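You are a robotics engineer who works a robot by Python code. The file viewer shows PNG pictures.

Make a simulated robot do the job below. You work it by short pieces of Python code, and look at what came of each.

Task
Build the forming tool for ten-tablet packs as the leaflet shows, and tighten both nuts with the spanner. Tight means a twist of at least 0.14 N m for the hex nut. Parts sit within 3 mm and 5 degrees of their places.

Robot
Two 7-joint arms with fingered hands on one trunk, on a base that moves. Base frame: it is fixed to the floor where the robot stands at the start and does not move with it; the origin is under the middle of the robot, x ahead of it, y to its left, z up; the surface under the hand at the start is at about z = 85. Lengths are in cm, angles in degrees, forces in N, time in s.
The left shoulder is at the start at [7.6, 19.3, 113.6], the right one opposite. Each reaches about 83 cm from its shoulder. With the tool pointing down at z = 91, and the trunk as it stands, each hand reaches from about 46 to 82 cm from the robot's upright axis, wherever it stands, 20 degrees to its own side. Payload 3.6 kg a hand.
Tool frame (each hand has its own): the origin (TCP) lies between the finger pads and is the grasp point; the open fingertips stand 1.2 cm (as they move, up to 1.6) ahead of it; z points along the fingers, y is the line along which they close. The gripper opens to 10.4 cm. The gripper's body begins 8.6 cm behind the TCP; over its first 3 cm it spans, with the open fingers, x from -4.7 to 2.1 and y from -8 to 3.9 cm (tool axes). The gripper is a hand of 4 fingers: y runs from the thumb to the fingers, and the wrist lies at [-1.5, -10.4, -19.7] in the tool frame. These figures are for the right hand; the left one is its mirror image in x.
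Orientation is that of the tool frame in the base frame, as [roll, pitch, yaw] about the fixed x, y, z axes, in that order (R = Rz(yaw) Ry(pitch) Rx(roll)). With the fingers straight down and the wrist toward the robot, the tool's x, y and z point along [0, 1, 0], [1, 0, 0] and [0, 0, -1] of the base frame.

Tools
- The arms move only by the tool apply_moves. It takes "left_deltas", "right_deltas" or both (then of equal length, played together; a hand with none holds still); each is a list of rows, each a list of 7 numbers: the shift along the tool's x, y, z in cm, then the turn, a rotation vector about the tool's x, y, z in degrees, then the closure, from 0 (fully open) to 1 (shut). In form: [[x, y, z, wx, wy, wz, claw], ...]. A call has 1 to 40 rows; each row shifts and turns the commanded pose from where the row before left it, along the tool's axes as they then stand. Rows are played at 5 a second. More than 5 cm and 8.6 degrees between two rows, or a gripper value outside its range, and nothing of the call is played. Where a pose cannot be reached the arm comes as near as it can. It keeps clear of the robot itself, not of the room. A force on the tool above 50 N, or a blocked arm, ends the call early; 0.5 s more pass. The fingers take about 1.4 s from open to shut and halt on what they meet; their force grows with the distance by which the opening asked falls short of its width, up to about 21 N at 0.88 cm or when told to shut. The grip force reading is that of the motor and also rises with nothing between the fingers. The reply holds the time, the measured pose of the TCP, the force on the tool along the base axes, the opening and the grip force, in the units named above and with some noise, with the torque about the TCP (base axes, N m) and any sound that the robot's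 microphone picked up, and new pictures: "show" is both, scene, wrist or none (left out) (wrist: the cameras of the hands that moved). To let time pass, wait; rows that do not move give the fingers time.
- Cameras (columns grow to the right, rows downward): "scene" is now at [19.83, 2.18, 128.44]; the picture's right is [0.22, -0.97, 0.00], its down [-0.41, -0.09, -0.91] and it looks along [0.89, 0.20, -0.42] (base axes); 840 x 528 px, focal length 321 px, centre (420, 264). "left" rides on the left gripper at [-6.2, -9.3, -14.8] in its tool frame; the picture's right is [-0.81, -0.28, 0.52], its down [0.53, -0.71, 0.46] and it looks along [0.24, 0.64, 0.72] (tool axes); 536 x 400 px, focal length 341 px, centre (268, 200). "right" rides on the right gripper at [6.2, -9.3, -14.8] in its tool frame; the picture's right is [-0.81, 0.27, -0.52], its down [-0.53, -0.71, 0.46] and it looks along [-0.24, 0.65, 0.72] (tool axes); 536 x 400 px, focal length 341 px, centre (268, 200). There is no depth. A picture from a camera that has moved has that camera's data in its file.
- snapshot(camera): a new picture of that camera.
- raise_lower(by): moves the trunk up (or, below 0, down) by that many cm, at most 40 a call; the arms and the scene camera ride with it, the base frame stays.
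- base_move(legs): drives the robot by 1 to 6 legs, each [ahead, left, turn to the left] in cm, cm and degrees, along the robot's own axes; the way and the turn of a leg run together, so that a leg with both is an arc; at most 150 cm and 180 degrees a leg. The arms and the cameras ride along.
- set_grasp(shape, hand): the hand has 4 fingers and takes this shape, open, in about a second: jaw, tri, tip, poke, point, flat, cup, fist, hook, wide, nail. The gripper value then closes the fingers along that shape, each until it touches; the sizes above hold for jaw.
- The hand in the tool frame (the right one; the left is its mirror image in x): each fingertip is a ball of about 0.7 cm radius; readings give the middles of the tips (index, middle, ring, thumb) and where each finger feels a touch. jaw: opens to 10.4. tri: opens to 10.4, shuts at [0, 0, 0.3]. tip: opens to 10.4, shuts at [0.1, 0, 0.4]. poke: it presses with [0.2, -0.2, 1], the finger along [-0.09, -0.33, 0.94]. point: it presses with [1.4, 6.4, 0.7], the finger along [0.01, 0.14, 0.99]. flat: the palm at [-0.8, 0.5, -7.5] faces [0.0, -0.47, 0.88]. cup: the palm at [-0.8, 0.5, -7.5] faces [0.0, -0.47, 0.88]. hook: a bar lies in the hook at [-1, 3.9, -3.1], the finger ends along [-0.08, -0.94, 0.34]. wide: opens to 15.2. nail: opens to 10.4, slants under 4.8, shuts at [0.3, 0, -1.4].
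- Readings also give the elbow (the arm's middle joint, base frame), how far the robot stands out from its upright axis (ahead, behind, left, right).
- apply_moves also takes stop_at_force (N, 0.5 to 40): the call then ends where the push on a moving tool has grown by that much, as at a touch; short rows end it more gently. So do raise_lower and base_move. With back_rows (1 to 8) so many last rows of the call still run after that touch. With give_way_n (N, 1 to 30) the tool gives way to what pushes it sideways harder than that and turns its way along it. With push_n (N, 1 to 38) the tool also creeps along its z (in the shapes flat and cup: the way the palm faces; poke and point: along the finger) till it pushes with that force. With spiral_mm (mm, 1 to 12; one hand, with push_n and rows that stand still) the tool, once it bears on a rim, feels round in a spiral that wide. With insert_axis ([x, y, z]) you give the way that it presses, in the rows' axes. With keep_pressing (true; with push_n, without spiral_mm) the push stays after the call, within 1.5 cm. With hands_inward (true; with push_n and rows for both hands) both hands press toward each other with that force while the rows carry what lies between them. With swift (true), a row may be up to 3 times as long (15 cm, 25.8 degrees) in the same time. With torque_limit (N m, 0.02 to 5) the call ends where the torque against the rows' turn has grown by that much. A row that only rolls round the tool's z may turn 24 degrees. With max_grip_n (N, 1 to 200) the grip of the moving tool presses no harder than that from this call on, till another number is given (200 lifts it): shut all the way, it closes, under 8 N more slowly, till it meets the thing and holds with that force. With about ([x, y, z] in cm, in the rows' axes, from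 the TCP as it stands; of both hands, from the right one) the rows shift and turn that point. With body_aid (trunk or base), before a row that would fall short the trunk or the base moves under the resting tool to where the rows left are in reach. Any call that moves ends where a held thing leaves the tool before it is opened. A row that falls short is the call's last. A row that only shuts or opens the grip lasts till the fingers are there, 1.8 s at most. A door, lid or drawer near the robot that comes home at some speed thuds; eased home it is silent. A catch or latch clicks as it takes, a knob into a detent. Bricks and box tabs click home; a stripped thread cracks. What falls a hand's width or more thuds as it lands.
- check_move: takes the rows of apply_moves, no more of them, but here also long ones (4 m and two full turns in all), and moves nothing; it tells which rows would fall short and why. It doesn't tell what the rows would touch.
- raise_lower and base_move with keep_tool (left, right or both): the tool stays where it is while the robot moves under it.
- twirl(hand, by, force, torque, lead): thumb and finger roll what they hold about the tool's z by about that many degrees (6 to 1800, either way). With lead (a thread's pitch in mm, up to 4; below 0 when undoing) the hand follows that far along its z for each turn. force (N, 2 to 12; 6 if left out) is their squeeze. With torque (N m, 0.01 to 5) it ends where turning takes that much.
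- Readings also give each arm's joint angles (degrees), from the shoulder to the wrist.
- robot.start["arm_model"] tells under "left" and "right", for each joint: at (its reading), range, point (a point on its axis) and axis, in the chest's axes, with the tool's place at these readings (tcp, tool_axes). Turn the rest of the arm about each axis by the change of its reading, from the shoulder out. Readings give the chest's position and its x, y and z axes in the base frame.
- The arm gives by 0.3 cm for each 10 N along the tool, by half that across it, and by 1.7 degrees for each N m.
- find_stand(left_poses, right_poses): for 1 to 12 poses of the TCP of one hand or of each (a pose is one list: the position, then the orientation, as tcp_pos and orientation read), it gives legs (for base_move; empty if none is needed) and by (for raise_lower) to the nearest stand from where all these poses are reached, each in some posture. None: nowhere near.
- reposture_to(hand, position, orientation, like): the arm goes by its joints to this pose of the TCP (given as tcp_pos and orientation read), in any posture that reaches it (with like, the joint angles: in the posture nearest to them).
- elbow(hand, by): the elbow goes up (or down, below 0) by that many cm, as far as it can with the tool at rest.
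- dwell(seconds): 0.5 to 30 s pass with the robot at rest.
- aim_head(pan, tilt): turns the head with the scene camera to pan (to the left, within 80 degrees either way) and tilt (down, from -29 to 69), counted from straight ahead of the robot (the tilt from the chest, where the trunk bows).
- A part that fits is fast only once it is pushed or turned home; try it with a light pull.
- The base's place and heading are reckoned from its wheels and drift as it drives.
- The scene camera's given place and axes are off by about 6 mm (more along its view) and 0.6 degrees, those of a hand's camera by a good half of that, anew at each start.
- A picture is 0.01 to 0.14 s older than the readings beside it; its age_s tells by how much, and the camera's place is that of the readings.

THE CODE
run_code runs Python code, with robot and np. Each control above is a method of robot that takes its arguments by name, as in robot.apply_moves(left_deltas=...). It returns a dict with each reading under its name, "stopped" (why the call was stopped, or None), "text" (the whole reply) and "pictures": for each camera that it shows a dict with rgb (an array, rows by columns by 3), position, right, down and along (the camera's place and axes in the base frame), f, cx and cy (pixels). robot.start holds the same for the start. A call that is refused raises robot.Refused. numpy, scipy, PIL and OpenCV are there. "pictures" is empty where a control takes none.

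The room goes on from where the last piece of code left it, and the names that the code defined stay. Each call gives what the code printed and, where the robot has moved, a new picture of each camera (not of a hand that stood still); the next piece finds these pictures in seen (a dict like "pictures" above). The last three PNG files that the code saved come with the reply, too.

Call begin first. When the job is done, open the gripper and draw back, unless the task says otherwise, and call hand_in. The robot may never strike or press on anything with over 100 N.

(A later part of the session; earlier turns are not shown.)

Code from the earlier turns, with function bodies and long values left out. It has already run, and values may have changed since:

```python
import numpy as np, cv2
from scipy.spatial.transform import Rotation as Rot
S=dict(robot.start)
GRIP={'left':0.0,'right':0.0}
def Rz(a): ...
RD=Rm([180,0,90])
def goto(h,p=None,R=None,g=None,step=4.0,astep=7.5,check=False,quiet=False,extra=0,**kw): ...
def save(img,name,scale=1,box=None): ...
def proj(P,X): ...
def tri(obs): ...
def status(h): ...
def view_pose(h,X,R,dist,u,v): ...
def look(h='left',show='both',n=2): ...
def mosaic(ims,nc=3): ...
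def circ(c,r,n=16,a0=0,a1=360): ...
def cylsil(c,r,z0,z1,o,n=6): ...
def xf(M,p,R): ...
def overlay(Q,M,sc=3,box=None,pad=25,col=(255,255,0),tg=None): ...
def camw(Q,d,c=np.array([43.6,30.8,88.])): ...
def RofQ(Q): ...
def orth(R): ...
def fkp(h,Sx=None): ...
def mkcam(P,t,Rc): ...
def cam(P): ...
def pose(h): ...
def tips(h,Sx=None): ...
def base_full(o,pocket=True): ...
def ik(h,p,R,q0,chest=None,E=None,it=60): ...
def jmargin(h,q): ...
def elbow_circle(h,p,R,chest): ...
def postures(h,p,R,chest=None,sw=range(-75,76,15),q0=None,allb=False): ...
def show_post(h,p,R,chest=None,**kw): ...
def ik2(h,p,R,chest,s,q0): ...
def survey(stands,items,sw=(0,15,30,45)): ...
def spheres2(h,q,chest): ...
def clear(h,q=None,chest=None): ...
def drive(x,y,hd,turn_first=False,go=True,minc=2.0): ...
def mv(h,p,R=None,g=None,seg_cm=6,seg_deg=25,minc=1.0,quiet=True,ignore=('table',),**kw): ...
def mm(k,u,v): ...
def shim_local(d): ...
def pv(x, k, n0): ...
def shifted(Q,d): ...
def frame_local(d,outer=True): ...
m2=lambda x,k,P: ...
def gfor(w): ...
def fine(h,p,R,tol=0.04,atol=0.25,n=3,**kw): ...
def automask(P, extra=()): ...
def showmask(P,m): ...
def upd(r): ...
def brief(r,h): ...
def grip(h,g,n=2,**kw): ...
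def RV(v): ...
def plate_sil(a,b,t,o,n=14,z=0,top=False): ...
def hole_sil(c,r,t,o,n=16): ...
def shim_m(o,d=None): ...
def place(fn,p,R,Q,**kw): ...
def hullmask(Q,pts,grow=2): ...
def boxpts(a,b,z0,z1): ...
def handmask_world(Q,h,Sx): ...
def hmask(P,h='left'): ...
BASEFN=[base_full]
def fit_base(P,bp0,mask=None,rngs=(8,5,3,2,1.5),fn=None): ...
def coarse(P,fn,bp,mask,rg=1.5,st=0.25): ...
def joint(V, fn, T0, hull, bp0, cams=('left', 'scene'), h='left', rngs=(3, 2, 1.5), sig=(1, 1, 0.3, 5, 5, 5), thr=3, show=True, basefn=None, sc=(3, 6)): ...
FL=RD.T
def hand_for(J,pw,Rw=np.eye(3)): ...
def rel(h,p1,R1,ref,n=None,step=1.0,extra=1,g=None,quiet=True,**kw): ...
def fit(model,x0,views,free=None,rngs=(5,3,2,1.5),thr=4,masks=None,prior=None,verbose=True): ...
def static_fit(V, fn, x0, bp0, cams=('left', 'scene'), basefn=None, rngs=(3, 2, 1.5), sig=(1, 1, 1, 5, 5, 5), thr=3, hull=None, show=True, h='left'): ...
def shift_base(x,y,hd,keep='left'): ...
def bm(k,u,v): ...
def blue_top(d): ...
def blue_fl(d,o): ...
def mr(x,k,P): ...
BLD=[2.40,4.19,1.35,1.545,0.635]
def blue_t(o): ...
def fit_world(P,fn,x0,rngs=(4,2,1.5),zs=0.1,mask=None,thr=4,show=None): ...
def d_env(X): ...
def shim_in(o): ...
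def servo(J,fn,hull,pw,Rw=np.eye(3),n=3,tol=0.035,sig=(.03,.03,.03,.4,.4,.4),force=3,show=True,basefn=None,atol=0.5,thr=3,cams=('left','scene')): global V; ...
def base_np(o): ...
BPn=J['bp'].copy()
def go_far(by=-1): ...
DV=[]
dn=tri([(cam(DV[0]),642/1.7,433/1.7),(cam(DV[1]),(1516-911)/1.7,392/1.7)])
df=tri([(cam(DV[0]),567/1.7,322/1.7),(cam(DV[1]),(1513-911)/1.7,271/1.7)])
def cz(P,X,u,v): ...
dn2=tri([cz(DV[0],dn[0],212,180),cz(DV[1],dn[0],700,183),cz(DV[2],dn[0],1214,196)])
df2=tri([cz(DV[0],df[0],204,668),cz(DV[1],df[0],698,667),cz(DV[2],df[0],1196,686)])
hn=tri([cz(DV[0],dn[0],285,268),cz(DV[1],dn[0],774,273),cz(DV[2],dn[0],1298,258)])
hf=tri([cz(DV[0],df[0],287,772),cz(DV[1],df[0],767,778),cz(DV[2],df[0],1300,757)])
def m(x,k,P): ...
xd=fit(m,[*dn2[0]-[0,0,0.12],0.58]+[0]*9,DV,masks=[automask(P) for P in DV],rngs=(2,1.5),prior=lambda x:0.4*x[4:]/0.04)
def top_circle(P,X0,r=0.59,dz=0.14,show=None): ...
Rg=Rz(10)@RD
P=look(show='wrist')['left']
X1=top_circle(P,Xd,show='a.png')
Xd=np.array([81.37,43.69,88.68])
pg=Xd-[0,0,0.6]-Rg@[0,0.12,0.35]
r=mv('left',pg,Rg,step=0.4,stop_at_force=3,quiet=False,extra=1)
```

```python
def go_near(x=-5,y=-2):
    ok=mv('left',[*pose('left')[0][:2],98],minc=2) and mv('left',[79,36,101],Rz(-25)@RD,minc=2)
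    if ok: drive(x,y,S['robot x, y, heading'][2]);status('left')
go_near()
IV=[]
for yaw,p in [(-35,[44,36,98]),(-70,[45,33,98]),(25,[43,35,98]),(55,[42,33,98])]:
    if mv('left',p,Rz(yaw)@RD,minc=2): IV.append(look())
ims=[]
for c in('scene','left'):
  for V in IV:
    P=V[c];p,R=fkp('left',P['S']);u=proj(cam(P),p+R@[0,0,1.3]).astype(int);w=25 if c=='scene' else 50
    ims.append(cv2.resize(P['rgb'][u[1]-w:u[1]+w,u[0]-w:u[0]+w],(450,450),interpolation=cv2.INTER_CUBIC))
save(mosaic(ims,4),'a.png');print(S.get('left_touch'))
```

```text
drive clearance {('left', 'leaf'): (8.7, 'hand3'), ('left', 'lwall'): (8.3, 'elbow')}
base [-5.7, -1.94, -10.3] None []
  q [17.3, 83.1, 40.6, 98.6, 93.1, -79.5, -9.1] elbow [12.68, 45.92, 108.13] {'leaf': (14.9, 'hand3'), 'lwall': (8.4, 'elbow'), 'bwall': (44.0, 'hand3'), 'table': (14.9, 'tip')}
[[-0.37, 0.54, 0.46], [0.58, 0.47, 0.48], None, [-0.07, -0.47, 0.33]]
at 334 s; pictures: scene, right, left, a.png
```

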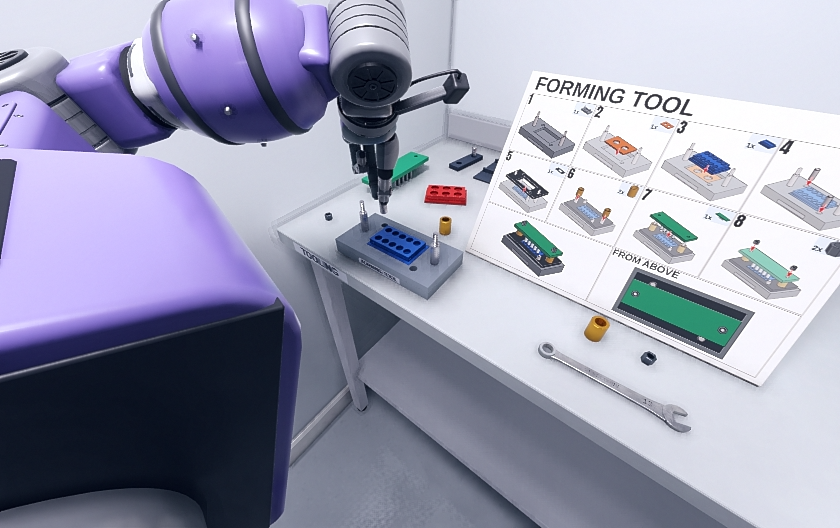

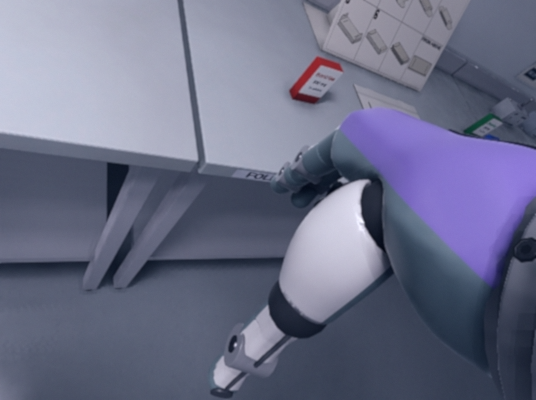

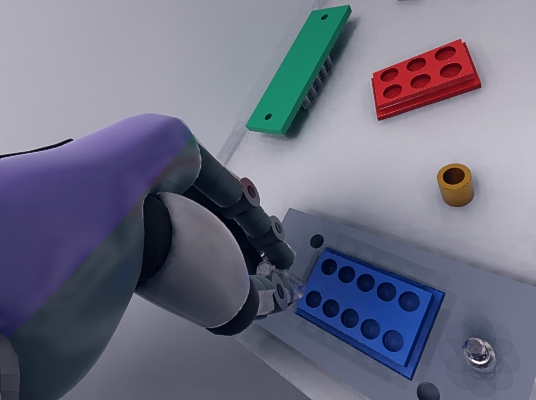

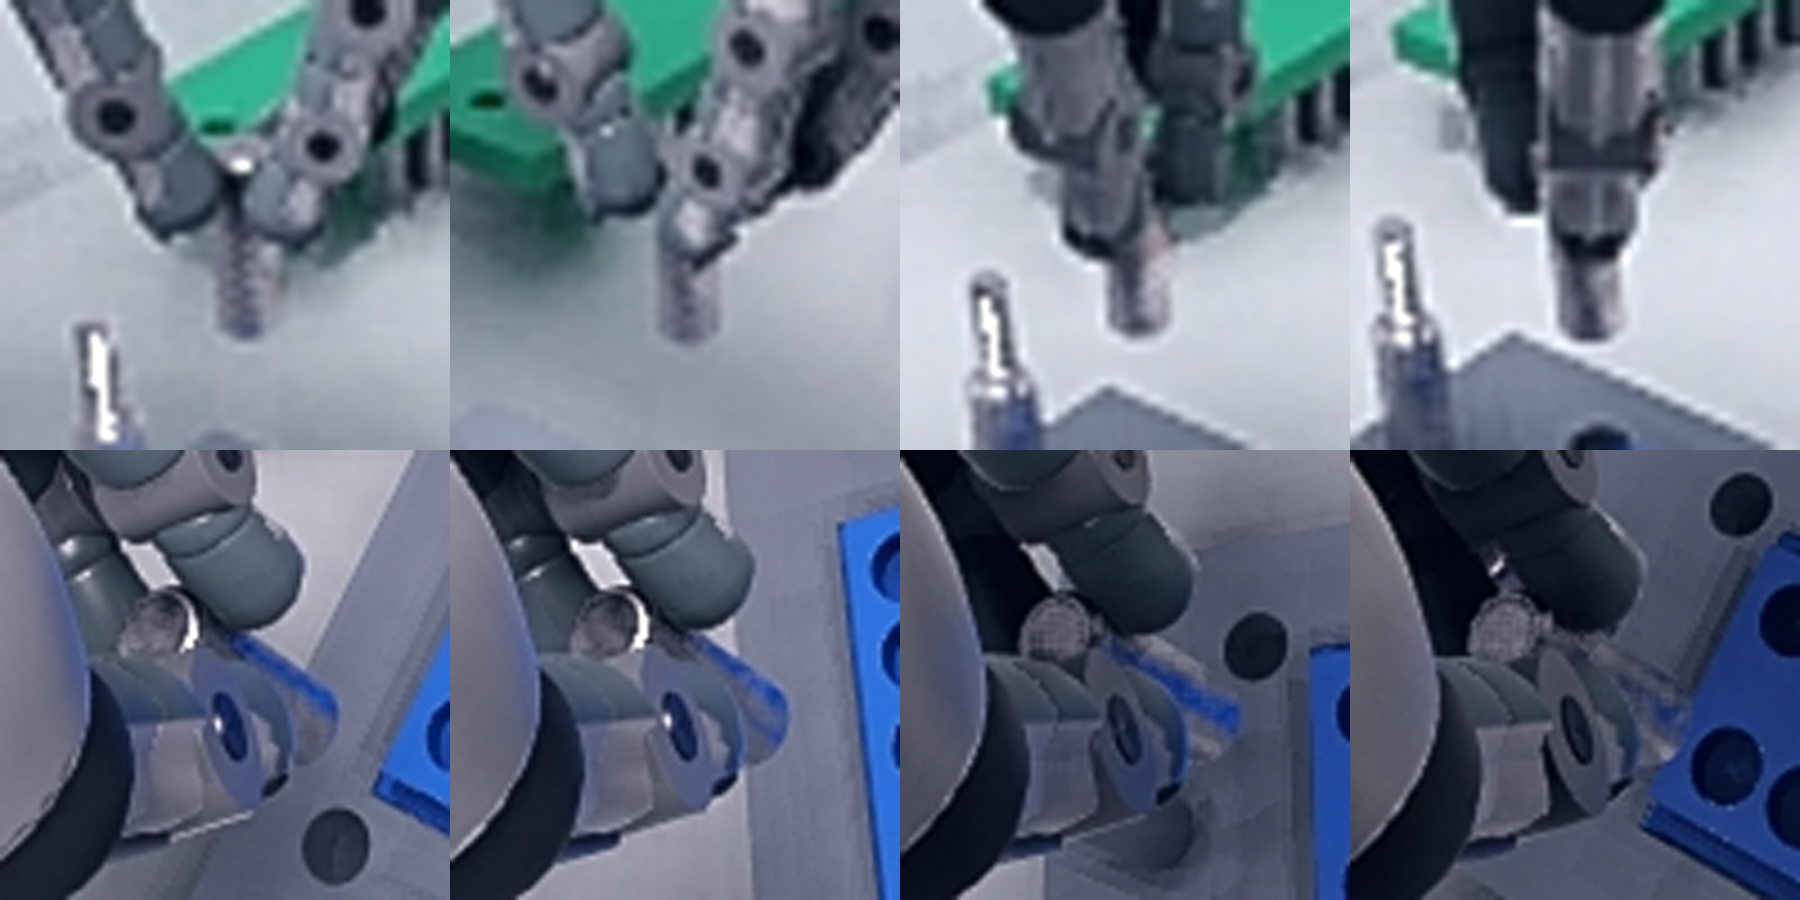

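```python
def base_b(o):
    return np.vstack([base_full(o,pocket=False),xf(blue_top(BLD),np.array([-0.01,0.03,1.03]),np.eye(3))])
BASEFN[0]=base_b
def refcams(V,bp0,hullT=None,cams=('left','scene'),h='left',basefn=None,big=False,verbose=False):
    basefn=basefn or BASEFN[0];Ps=[V[c] for c in cams];p,R=fkp(h,Ps[0]['S']);n=len(Ps)
    mk=[hmask(P,h)|(hullmask(cam(P),hullT@R.T+p,3) if hullT is not None else 0) for P in Ps]
    if big: bp0=coarse(Ps[0],basefn,bp0,mk[0],rg=2.0,st=0.2);bp0=fit_base(Ps[0],bp0,mk[0],rngs=(5,3,2),fn=basefn)
    cm=lambda x,k: cam(Ps[k]) if Ps[k]['cam']==h else camw(cam(Ps[k]),x[6+6*k:12+6*k],p)
    def model(x,k,P):
        Q=cm(x,k);return Q,place(basefn,x[:3],RV([x[4],x[5],0])@Rz(x[3]),Q)
    x=fit(model,np.r_[bp0[:4],0,0,np.zeros(6*n)],Ps,masks=mk,rngs=(4,2.5,1.5),thr=3,verbose=verbose,prior=lambda x:0.4*np.r_[(x[2]-87.95)/0.15,x[4:6]/0.12,x[6:]/np.tile([.15,.15,.15,.2,.2,.2],n)])
    Qs=[]
    for k in range(n):
        Q=cm(x,k);Qs.append(mkcam(Ps[k],R.T@(Q['position']-p),R.T@RofQ(Q)))
    return dict(bp=x[:4],Rb=RV([x[4],x[5],0])@Rz(x[3]),hand=(p,R),Qt=Qs,Ps=Ps,hm=[hmask(P,h) for P in Ps])
def inhand(Cs,fn,T0,sig=(.5,.5,.3,5,5,5),rngs=(3,2,1.5),thr=3,show='a.png',masks=None,sc=(5,10),extra=None):
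    Qs=[Q for C in Cs for Q in C['Qt']];Ps=[P for C in Cs for P in C['Ps']];mk=masks or [m for C in Cs for m in C['hm']];t0,R0=T0
    ne=0 if extra is None else len(extra)
    model=lambda x,k,P:(Qs[k],place((fn if ne==0 else (lambda o:fn(o,x[6:]))),t0+x[:3],RV(x[3:6])@R0,Qs[k]))
    x=fit(model,np.r_[np.zeros(6),extra if ne else []],Ps,masks=mk,rngs=rngs,thr=thr,prior=lambda x:0.4*x[:6]/np.array(sig))
    print('in hand',t0+x[:3],'rot',x[3:6],'extra',x[6:],'sd',fit.sd)
    if show:
        ims=[]
        for k in range(len(Qs)):
            Q,M=model(x,k,None);H,W=mk[k].shape;u=np.clip(proj(Q,M[:,:3]).astype(int),0,[W-1,H-1]);v=mk[k][u[:,1],u[:,0]]==0
            if v.sum():ims.append(overlay(Q,M[v],sc[Q['cam']=='scene'],pad=8 if Q['cam']=='scene' else 16))
        save(mosaic(ims,4),show)
    return t0+x[:3],RV(x[3:6])@R0
def dowel_m(o,d=(0.6,3.6)):
    r,L=d;a=np.degrees(np.arctan2(o[1],o[0]))
    return np.vstack([cylsil([0,0],r,0.1,2.0,o,9),circ([0,0,0.13],r,7,a-60,a+80),circ([0,0,L-0.14],r-0.01,14)])
def tipmask(Q,T,grow=1.0):
    # tight mask of the fingers, for a camera given in the tool frame
    m=np.zeros(Q['rgb'].shape[:2],np.uint8)
    def cap(a,b,r):
        for t in np.linspace(0,1,8):
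            X=np.array(a)*(1-t)+np.array(b)*t;z=(X-Q['position'])@Q['along'];d=X-Q['position'];d/=np.linalg.norm(d);e=np.cross(d,[.3,.2,1]);e/=np.linalg.norm(e);f=np.cross(d,e)
            th=np.linspace(0,6.28,16)[:,None];u=proj(Q,X+r*grow*(e*np.cos(th)+f*np.sin(th)));cv2.fillPoly(m,[np.round(u).astype(np.int32)],1)
    for t in T[:3]:
        if t[2]<-3:continue
        k=np.array([t[0],t[1]+0.9,t[2]-1.4]);cap(t,k,0.78);k2=[t[0],min(t[1]+2.2,6.5),-2.8];cap(k,k2,0.9);cap(k2,[t[0],3,-6.5],1.0)
    t=T[3];k=np.array([0,t[1]-0.9,-1.2]);cap(t,k,0.88);cap(k,[0,0.5*k[1]-2.3,-4.6],1.05);cap([0,0.5*k[1]-2.3,-4.6],[0,-4,-8],1.7)
    return m
def tmasks(Cs,h='left'): return [tipmask(Q,tips(h,P['S'])) for C in Cs for Q,P in zip(C['Qt'],C['Ps'])]
Hd=boxpts(.7,.7,-0.5,3.5);Cs=[]
for i,V in enumerate(IV):
    C=refcams(V,BPn,Hd,big=(i==0),verbose=True);BPn=C['bp'];print(BPn);Cs.append(C)
T_d=inhand(Cs,dowel_m,(np.array([0,0.1,3.35]),FL),masks=tmasks(Cs),sig=(.3,.3,.2,5,5,.01),extra=[0.6,3.6],thr=2)
print('axis in tool',T_d[1][:,2])
```

```text
n [242] med [0.15]
n [245, 261] med [0.14 0.15]
[43.37 31.78 87.97  2.84]
n [227, 259] med [0.13 0.15]
[43.41 31.73 88.02  2.76]
n [213, 269] med [0.19 0.15]
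[43.38 31.72 87.95  2.8 ]
n [194, 262] med [0.14 0.16]
[43.42 31.76 87.97  2.76]
n [16, 18, 17, 21, 17, 17, 15, 20] med [0.12 0.11 0.17 0.28 0.28 0.17 0.49 0.17]
in hand [ 0.02 -0.08  3.33] rot [4.99 0.65 0.  ] extra [0.54 3.4 ] sd [0.01 0.02 0.02 1.37 0.81 0.01 0.01 0.11]
axis in tool [-0.01  0.09 -1.  ]
at 334 s; pictures: a.png
```

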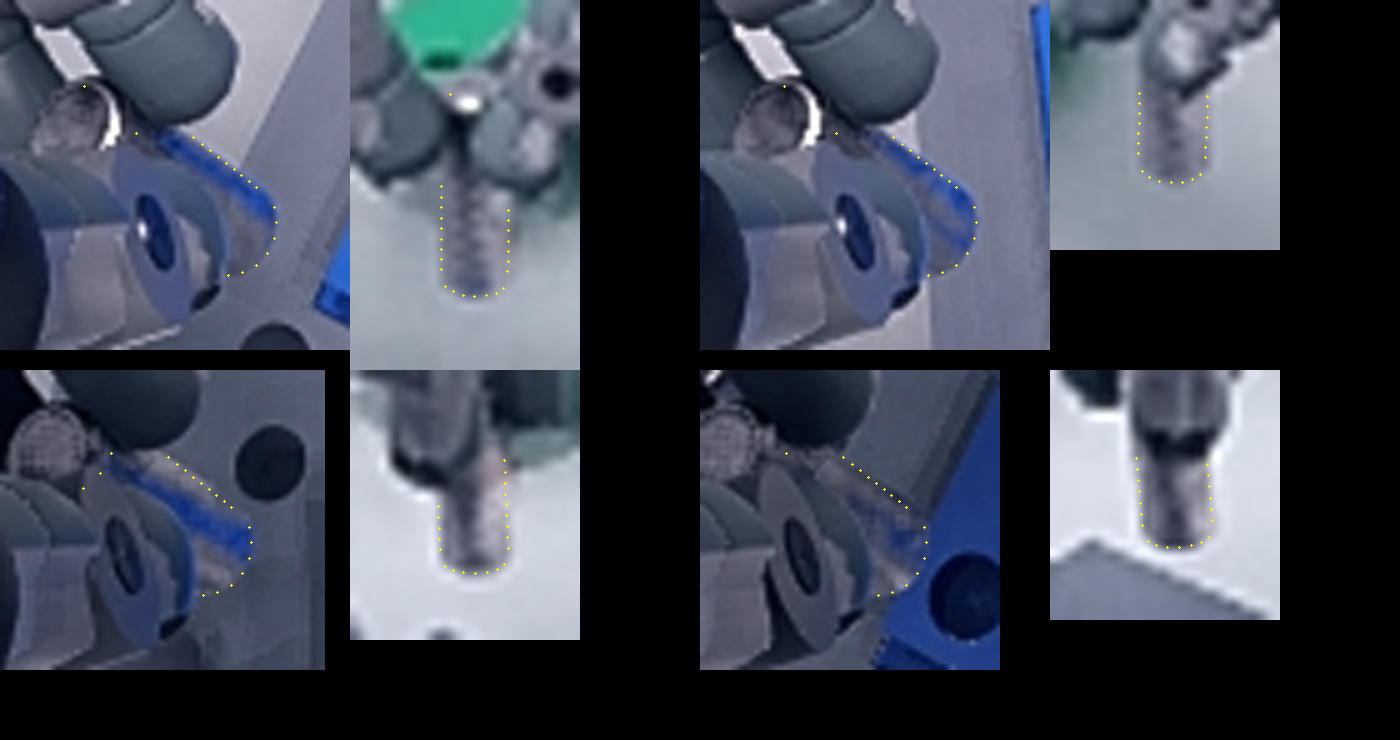

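```python
def dowel_fit(Cs,T0,show='a.png'):
    mk=tmasks(Cs);k=0
    for C in Cs:
        for Q in C['Qt']:
            if Q['cam']=='left':
                u=proj(Q,T0[0]+T0[1]@[0,0,3.46]);hole=np.zeros_like(mk[k]);cv2.circle(hole,(int(u[0]),int(u[1])),16,1,-1);hole[int(u[1])+3:]=0;hole[:,int(u[0])+4:]=0;mk[k][hole>0]=0
            k+=1
    T=inhand(Cs,lambda o:dowel_m(o,(0.57,3.6)),T0,masks=mk,sig=(.3,.3,.2,5,5,.01),thr=2,show=show)
    print('axis',T[1][:,2],'tilt',np.degrees(np.arccos(-T[1][2,2])),'centre at z=0.4',T[0]+T[1][:,2]*(T[0][2]-0.4));return T
T_d=dowel_fit(Cs,(T_d[0],RV([4,0.5,0])@FL))
def mkJ(C,T): return dict(bp=C['bp'],Rb=C['Rb'],T=T,hand=C['hand'])
def part_in_base(C,T):
    p,R=C['hand'];return C['Rb'].T@(p+R@T[0]-C['bp'][:3]),C['Rb'].T@R@T[1]
H1=np.array([3.1,5.7,0]);H2=-H1
J=mkJ(Cs[-1],T_d);Rw=Rz(22)
mv('left',*hand_for(J,H1+[0,0,5],Rw),minc=2);r=mv('left',*hand_for(J,H1+[0,0,1.0],Rw),minc=2,stop_at_force=3,quiet=False);status('left')
V=look();C=refcams(V,BPn,Hd);print(C['bp'],part_in_base(C,T_d)[0]-H1)
def show_ins(C,T,fn,hole,r,name='b.png',w=(45,22),z=0):
    p,R=C['hand'];ims=[]
    for Q in C['Qt']:
        M=np.vstack([place(fn,T[0],T[1],Q),xf(circ(hole,r,20),R.T@(C['bp'][:3]-p),R.T@C['Rb'])]);u=proj(Q,T[0]+T[1]@[0,0,z]).astype(int);ww=w[Q['cam']=='scene']
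        ims.append(overlay(Q,M,700/(2*ww),box=(u[0]-ww,u[1]-ww,u[0]+ww,u[1]+ww)))
    save(mosaic(ims,len(ims)),name)
show_ins(C,T_d,lambda o:dowel_m(o,(0.57,3.6)),H1,0.63)
```

```text
n [18, 20, 20, 20, 18, 17, 19, 20] med [0.23 0.17 0.15 0.24 0.42 0.12 0.49 0.23]
in hand [ 0.01 -0.05  3.31] rot [-0.06 -1.68 -0.  ] extra [] sd [0.01 0.01 0.02 0.28 0.34 0.01]
axis [ 0.02  0.07 -1.  ] tilt 4.114139898796197 centre at z=0.4 [0.07 0.14 0.41]
left fk [46.29 37.63 92.39] [176.17  -1.35 115.12] F [-0.1, 0.6, -1.1] T [0.02, 0.02, 0.0] open 0.23 gf 4.7 touch [[-0.41, 0.44, 0.44], [0.5, 0.58, 0.4], None, [-0.06, -0.46, 0.29]] stopped None []
  q [9.4, 72.5, 36.4, 121.2, 48.3, -85.1, 51.7] elbow [10.19, 45.45, 102.4] {'leaf': (14.7, 'tip'), 'lwall': (8.7, 'elbow'), 'bwall': (46.5, 'hand3'), 'table': (6.2, 'tip')}
[43.58 31.94 88.01  2.84] [ 0.01 -0.01  1.09]
at 339 s; pictures: scene, left, a.png, b.png
```

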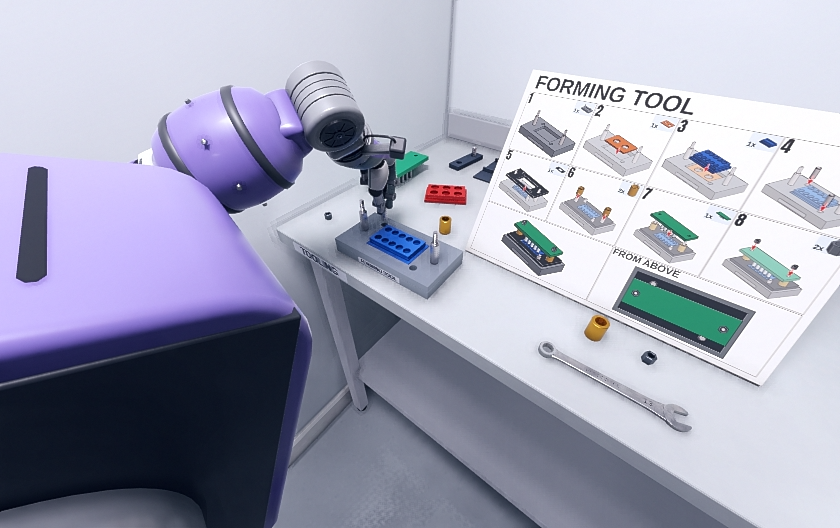

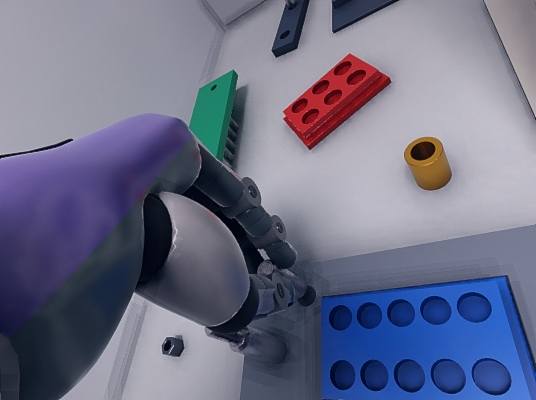

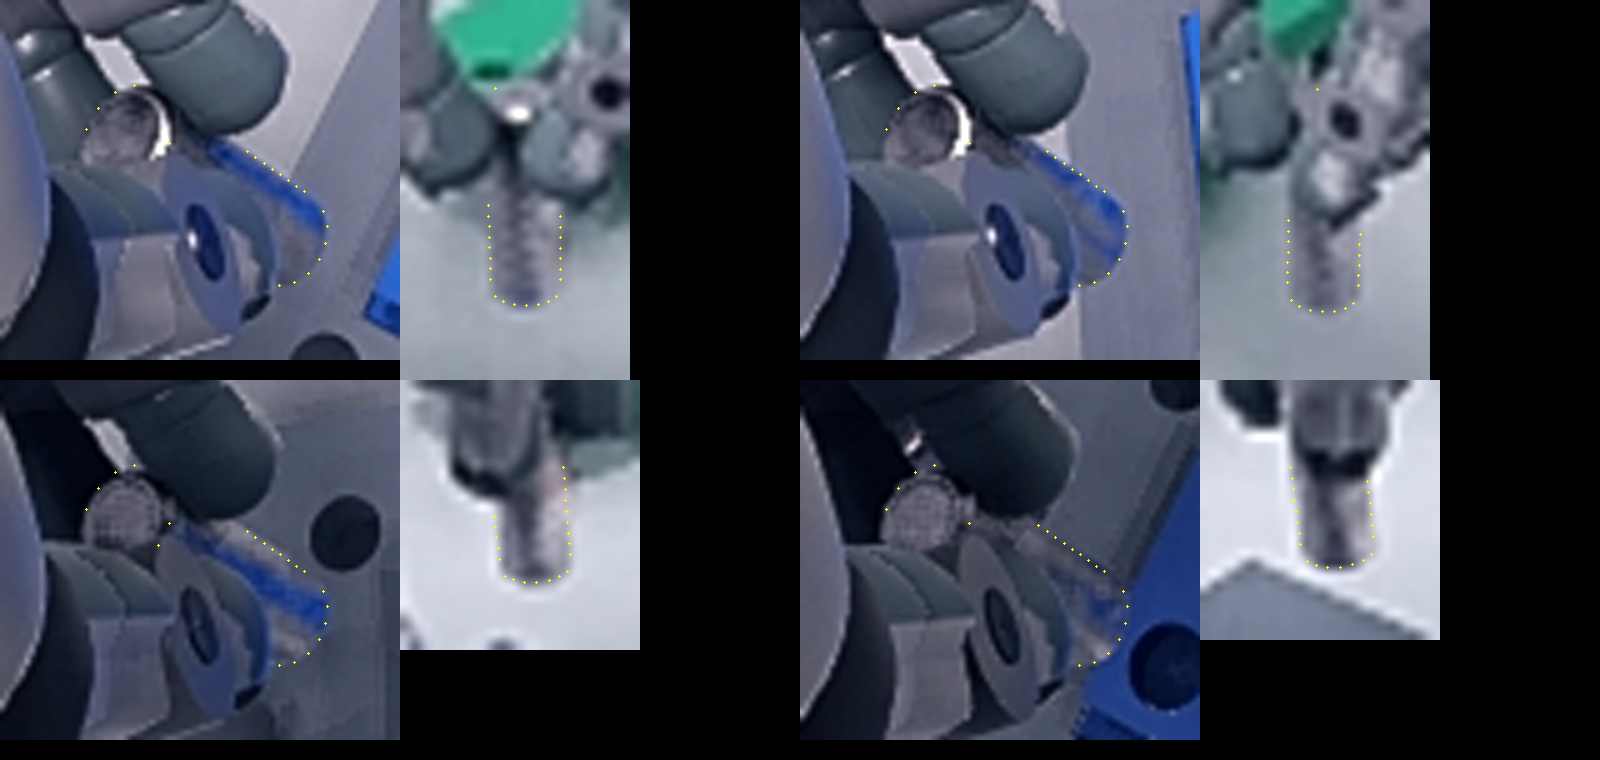

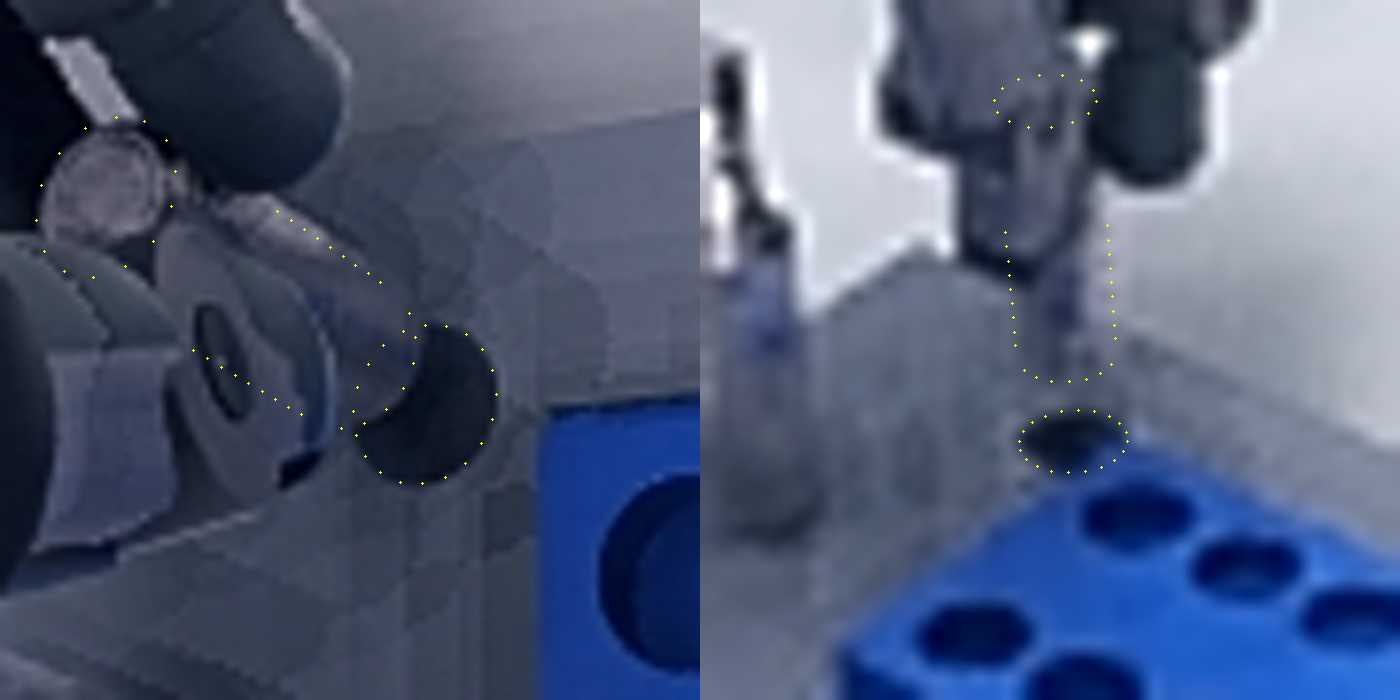

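```python
def servo2(C,T,pw,Rw,hull,n=3,tol=0.03,force=2.5,basefn=None,atol=0.6):
    global V
    for i in range(n):
        r=rel('left',*hand_for(mkJ(C,T),pw,Rw),C['hand'],step=0.6,stop_at_force=force)
        V=look();C=refcams(V,C['bp'],hull,basefn=basefn);q,Rq=part_in_base(C,T);e=q-pw;a=Rot.from_matrix(Rq@Rw.T).as_rotvec(degrees=True);print('err',e,a,'base',C['bp'])
        if r['stopped'] or (np.abs(e[:2]).max()<tol and abs(e[2])<0.15 and np.abs(a).max()<atol):break
    return C
C=servo2(C,T_d,H1+[0,0,0.3],Rw,Hd)
r=rel('left',*hand_for(mkJ(C,T_d),H1+[0,0,-1.6],Rw),C['hand'],step=0.15,stop_at_force=2.5,quiet=False)
V=look();C=refcams(V,C['bp'],Hd);print(part_in_base(C,T_d)[0]-H1);show_ins(C,T_d,lambda o:dowel_m(o,(0.57,3.6)),H1,0.63,z=1.5)
```

```text
err [-0.12  0.05 -0.08] [0.1  0.06 0.32] base [43.61 31.93 88.02  2.69]
err [ 0.06 -0.01  0.  ] [-0.31 -0.14 -0.19] base [43.57 31.95 87.99  2.78]
err [0.04 0.03 0.01] [ 0.17  0.09 -0.2 ] base [43.58 31.94 88.06  2.72]
left fk [46.33 37.69 91.31] [176.16  -1.4  114.62] F [-0.3, 0.6, 1.2] T [-0.01, -0.01, 0.02] open 0.19 gf 5.2 touch [[-0.48, 0.36, 0.38], [0.47, 0.49, 0.46], None, [-0.02, -0.52, 0.31]] stopped stopped in row 5 (left hand): the force on the tool changed by as much as was asked; the commanded pose now lies on the row's line, as far along as the tool got []
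[0.04 0.03 0.01]
at 345 s; pictures: scene, left, b.png
```

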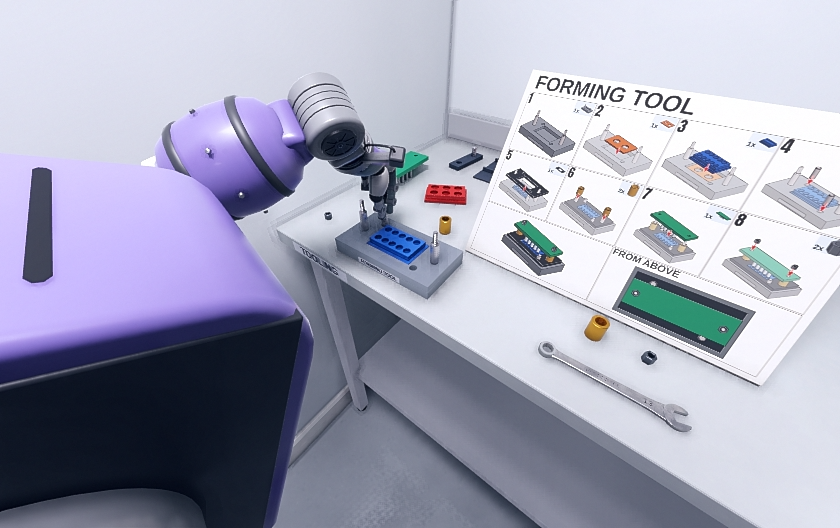

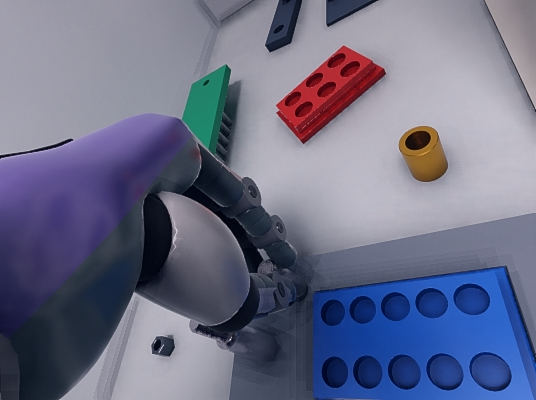

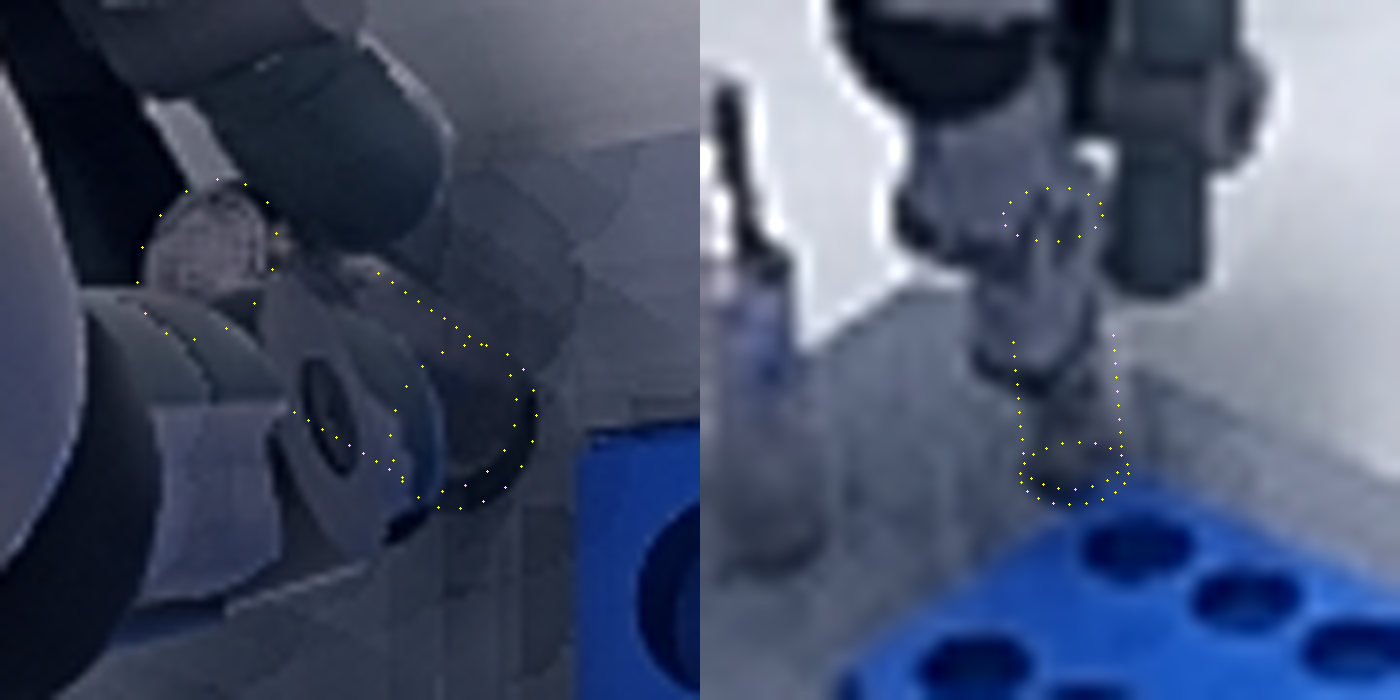

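```python
def tryins(C,T,tgt,Rw,hull,z0=0.12,z1=-0.6,force=2.5,basefn=None,tol=0.025):
    global V
    C=servo2(C,T,tgt+[0,0,z0],Rw,hull,tol=tol,basefn=basefn)
    r=rel('left',*hand_for(mkJ(C,T),tgt+[0,0,z1],Rw),C['hand'],step=0.1,stop_at_force=force,quiet=False)
    V=look();C=refcams(V,C['bp'],hull,basefn=basefn);print('->',part_in_base(C,T)[0]-tgt);return C
C=tryins(C,T_d,H1+[-0.025,-0.02,0],Rw,Hd);show_ins(C,T_d,lambda o:dowel_m(o,(0.57,3.6)),H1,0.63,z=1.5)
```

```text
err [ 0.01 -0.01 -0.03] [ 0.1  -0.23  0.13] base [43.58 31.96 88.01  2.69]
left fk [46.29 37.58 91.34] [175.78  -1.08 114.93] F [0.2, -0.5, 1.3] T [0.01, -0.02, -0.01] open 0.22 gf 5.0 touch [[-0.48, 0.47, 0.4], [0.55, 0.54, 0.53], None, [-0.04, -0.51, 0.31]] stopped stopped in row 4 (left hand): the force on the tool changed by as much as was asked; the commanded pose now lies on the row's line, as far along as the tool got []
-> [ 0.03 -0.02 -0.  ]
at 348 s; pictures: scene, b.png
```

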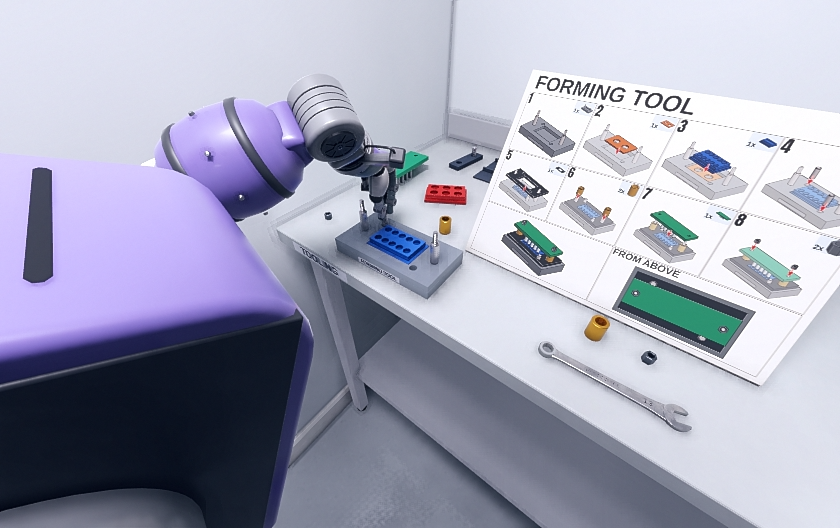

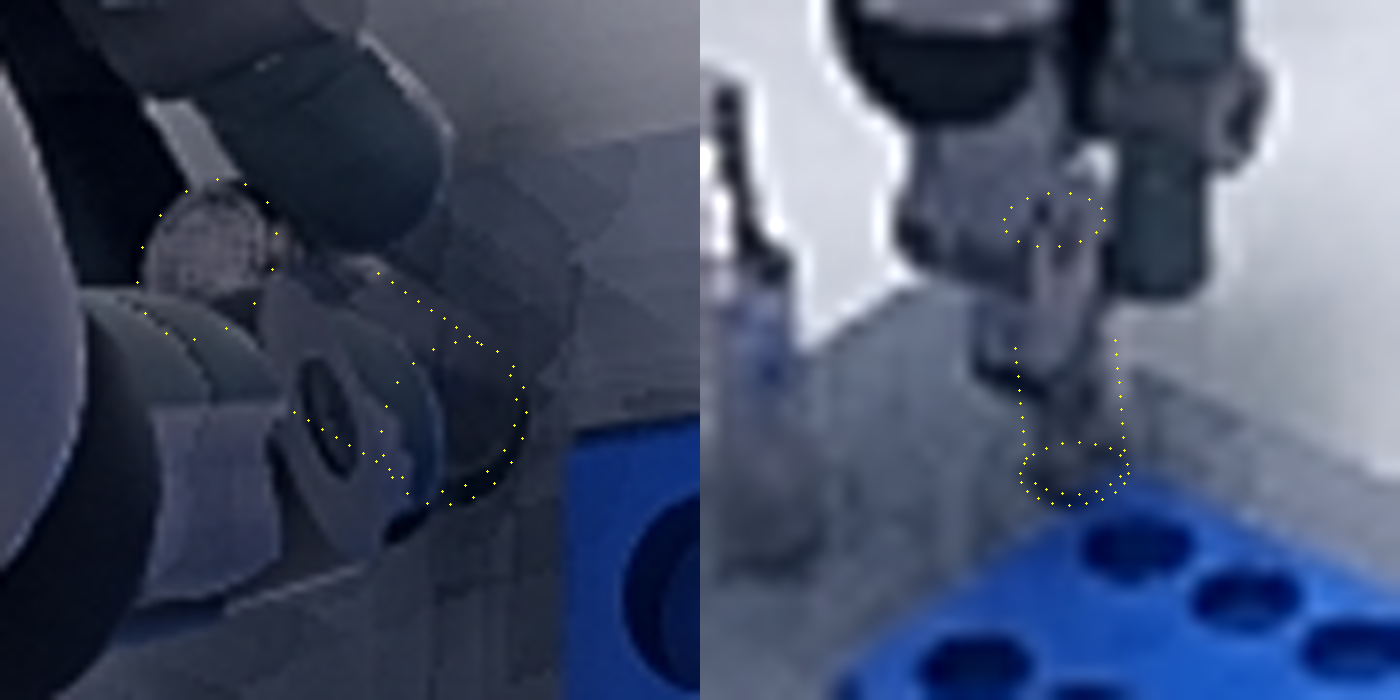

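```python
def tail(r): return [l for l in r['text'].split('\n') if not any(l.startswith(k) for k in('left_','right_','time','trunk','robot x','stands','chest','head pan','left joints','right joints'))]
def spiral(h,axis,mm=2,push=5,n=3,**kw):
    r=upd(robot.apply_moves(**{h+'_deltas':[[0,0,0,0,0,0,float(GRIP[h])]]*n},push_n=push,spiral_mm=mm,insert_axis=[float(a) for a in axis],**kw));brief(r,h);print(tail(r));return r
grip('left',1.0,2,max_grip_n=9)
r=spiral('left',-T_d[1][:,2],mm=2,push=5)
V=look();C=refcams(V,C['bp'],Hd);print('->',part_in_base(C,T_d)[0]-H1,S.get('left_touch'));show_ins(C,T_d,lambda o:dowel_m(o,(0.57,3.6)),H1,0.63,z=1.5)
```

```text
left fk [46.3  37.6  91.27] [175.8   -1.17 114.93] F [-0.6, 0.1, -1.4] T [0.0, 0.0, 0.02] open 0.1 gf 8.8 touch [[-0.29, 0.4, 0.34], [0.56, 0.46, 0.39], None, [-0.01, -0.37, 0.33]] stopped None []
left fk [46.24 37.55 90.05] [175.58  -1.19 114.86] F [0.5, 2.3, 4.6] T [0.04, -0.05, -0.01] open 0.28 gf 9.4 touch [[-0.5, 0.4, 0.37], [0.49, 0.62, 0.53], None, [0.03, -0.43, 0.27]] stopped None []
['the left tool went since the first touch: [-0.06, -0.03, -0.07]']
-> [-0.02 -0.05 -1.27] [[-0.5, 0.43, 0.41], [0.53, 0.52, 0.61], None, [-0.01, -0.46, 0.34]]
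at 367 s; pictures: scene, left, b.png
```

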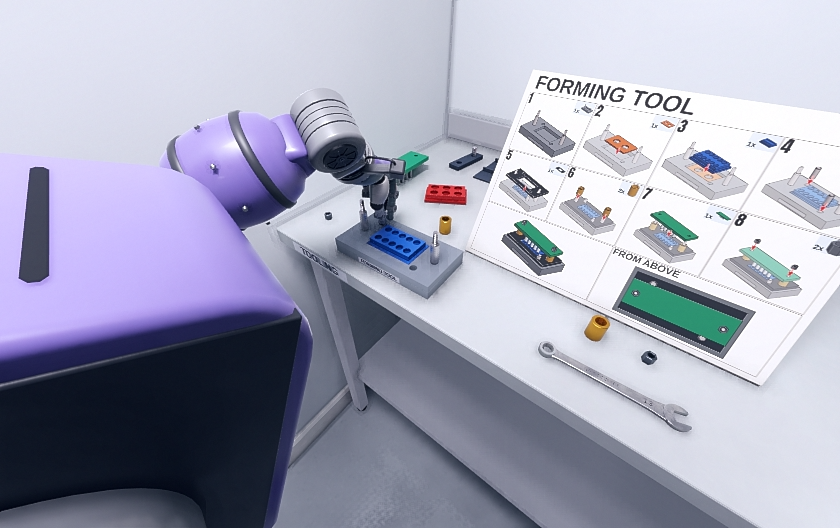

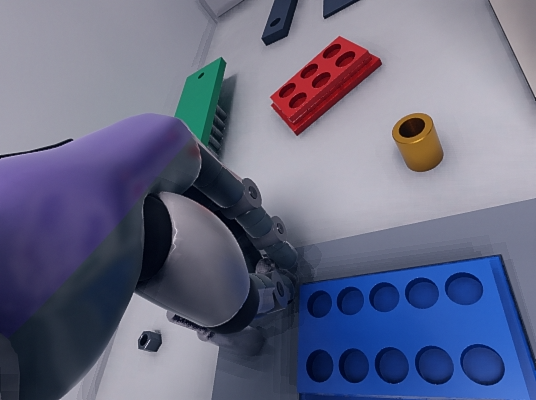

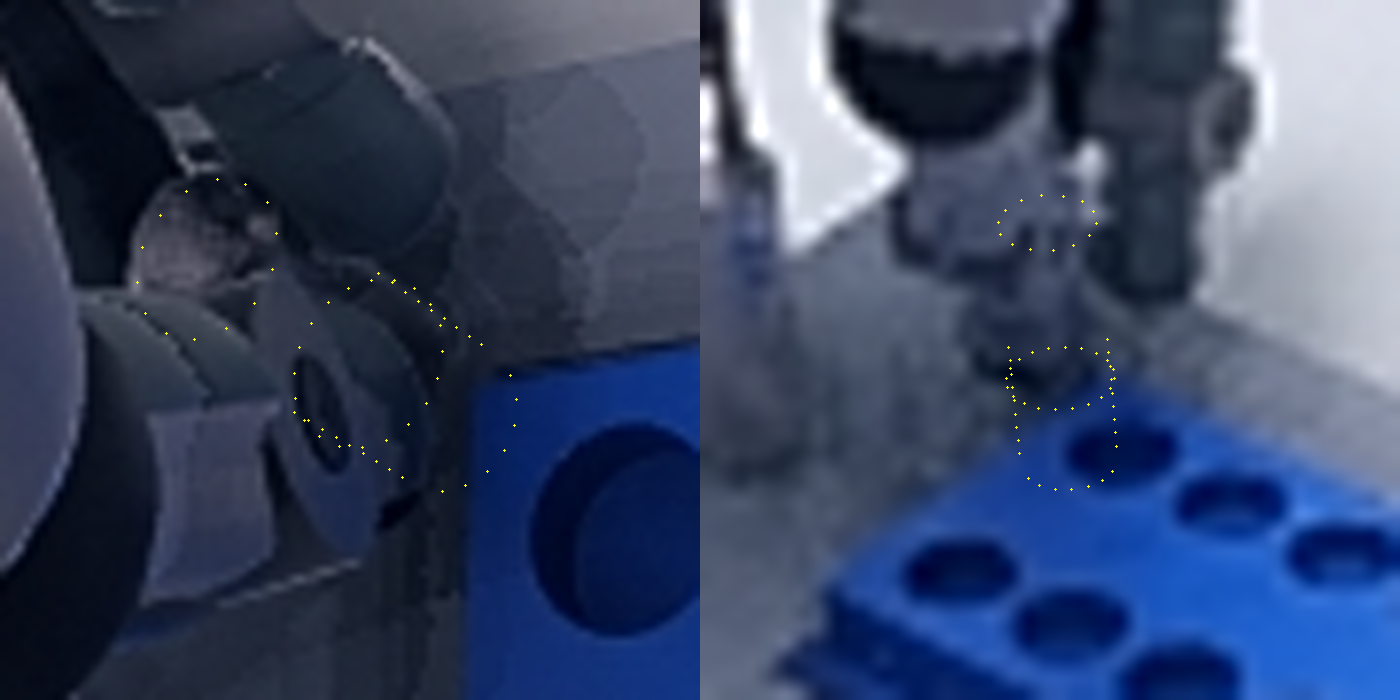

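```python
grip('left',gfor(2.0),3)
goto('left',pose('left')[0]+[0,0,7],step=1.0)
mv('left',view_pose('left',C['bp'][:3],Rz(-25)@RD,29,390,235),Rz(-25)@RD)
V=look();BPn=C['bp']
def dowel_up(o):
    return np.vstack([cylsil([0,0],0.59,-2.0,-0.2,o,8),circ([0,0,-0.14],0.58,14)])
J=static_fit(V,dowel_up,[3.1,5.7,2.4,0,0,0],BPn,sig=(.05,.05,1,1,1,.01),hull=boxpts(.6,.6,-2.4,0),thr=2)
```

```text
left fk [46.23 37.58 90.04] [175.62  -1.13 114.98] F [0.3, 0.4, -0.4] T [0.02, -0.04, 0.02] open 1.93 gf 0.2 touch None stopped None []
left fk [46.21 37.53 96.82] [176.07  -1.12 114.87] F [-0.1, -0.9, 0.5] T [0.03, 0.03, 0.0] open 1.93 gf 0.0 touch None stopped None []
n [247, 230, 29, 23] med [0.12 0.14 0.26 0.13]
base [43.58 31.88 88.05  2.69 -0.02 -0.04] part in tool [0.45 3.65 8.65] [ 0.14  0.24 -0.  ] sd [0.02 0.02 0.04 0.83 0.7  0.01]
part in base [3.16 5.7  2.43] [ 0.3   0.06 -0.06] cam [ 0.07  0.07  0.07 -0.11 -0.01 -0.09]
at 373 s; pictures: scene, left, a.png, b.png
```

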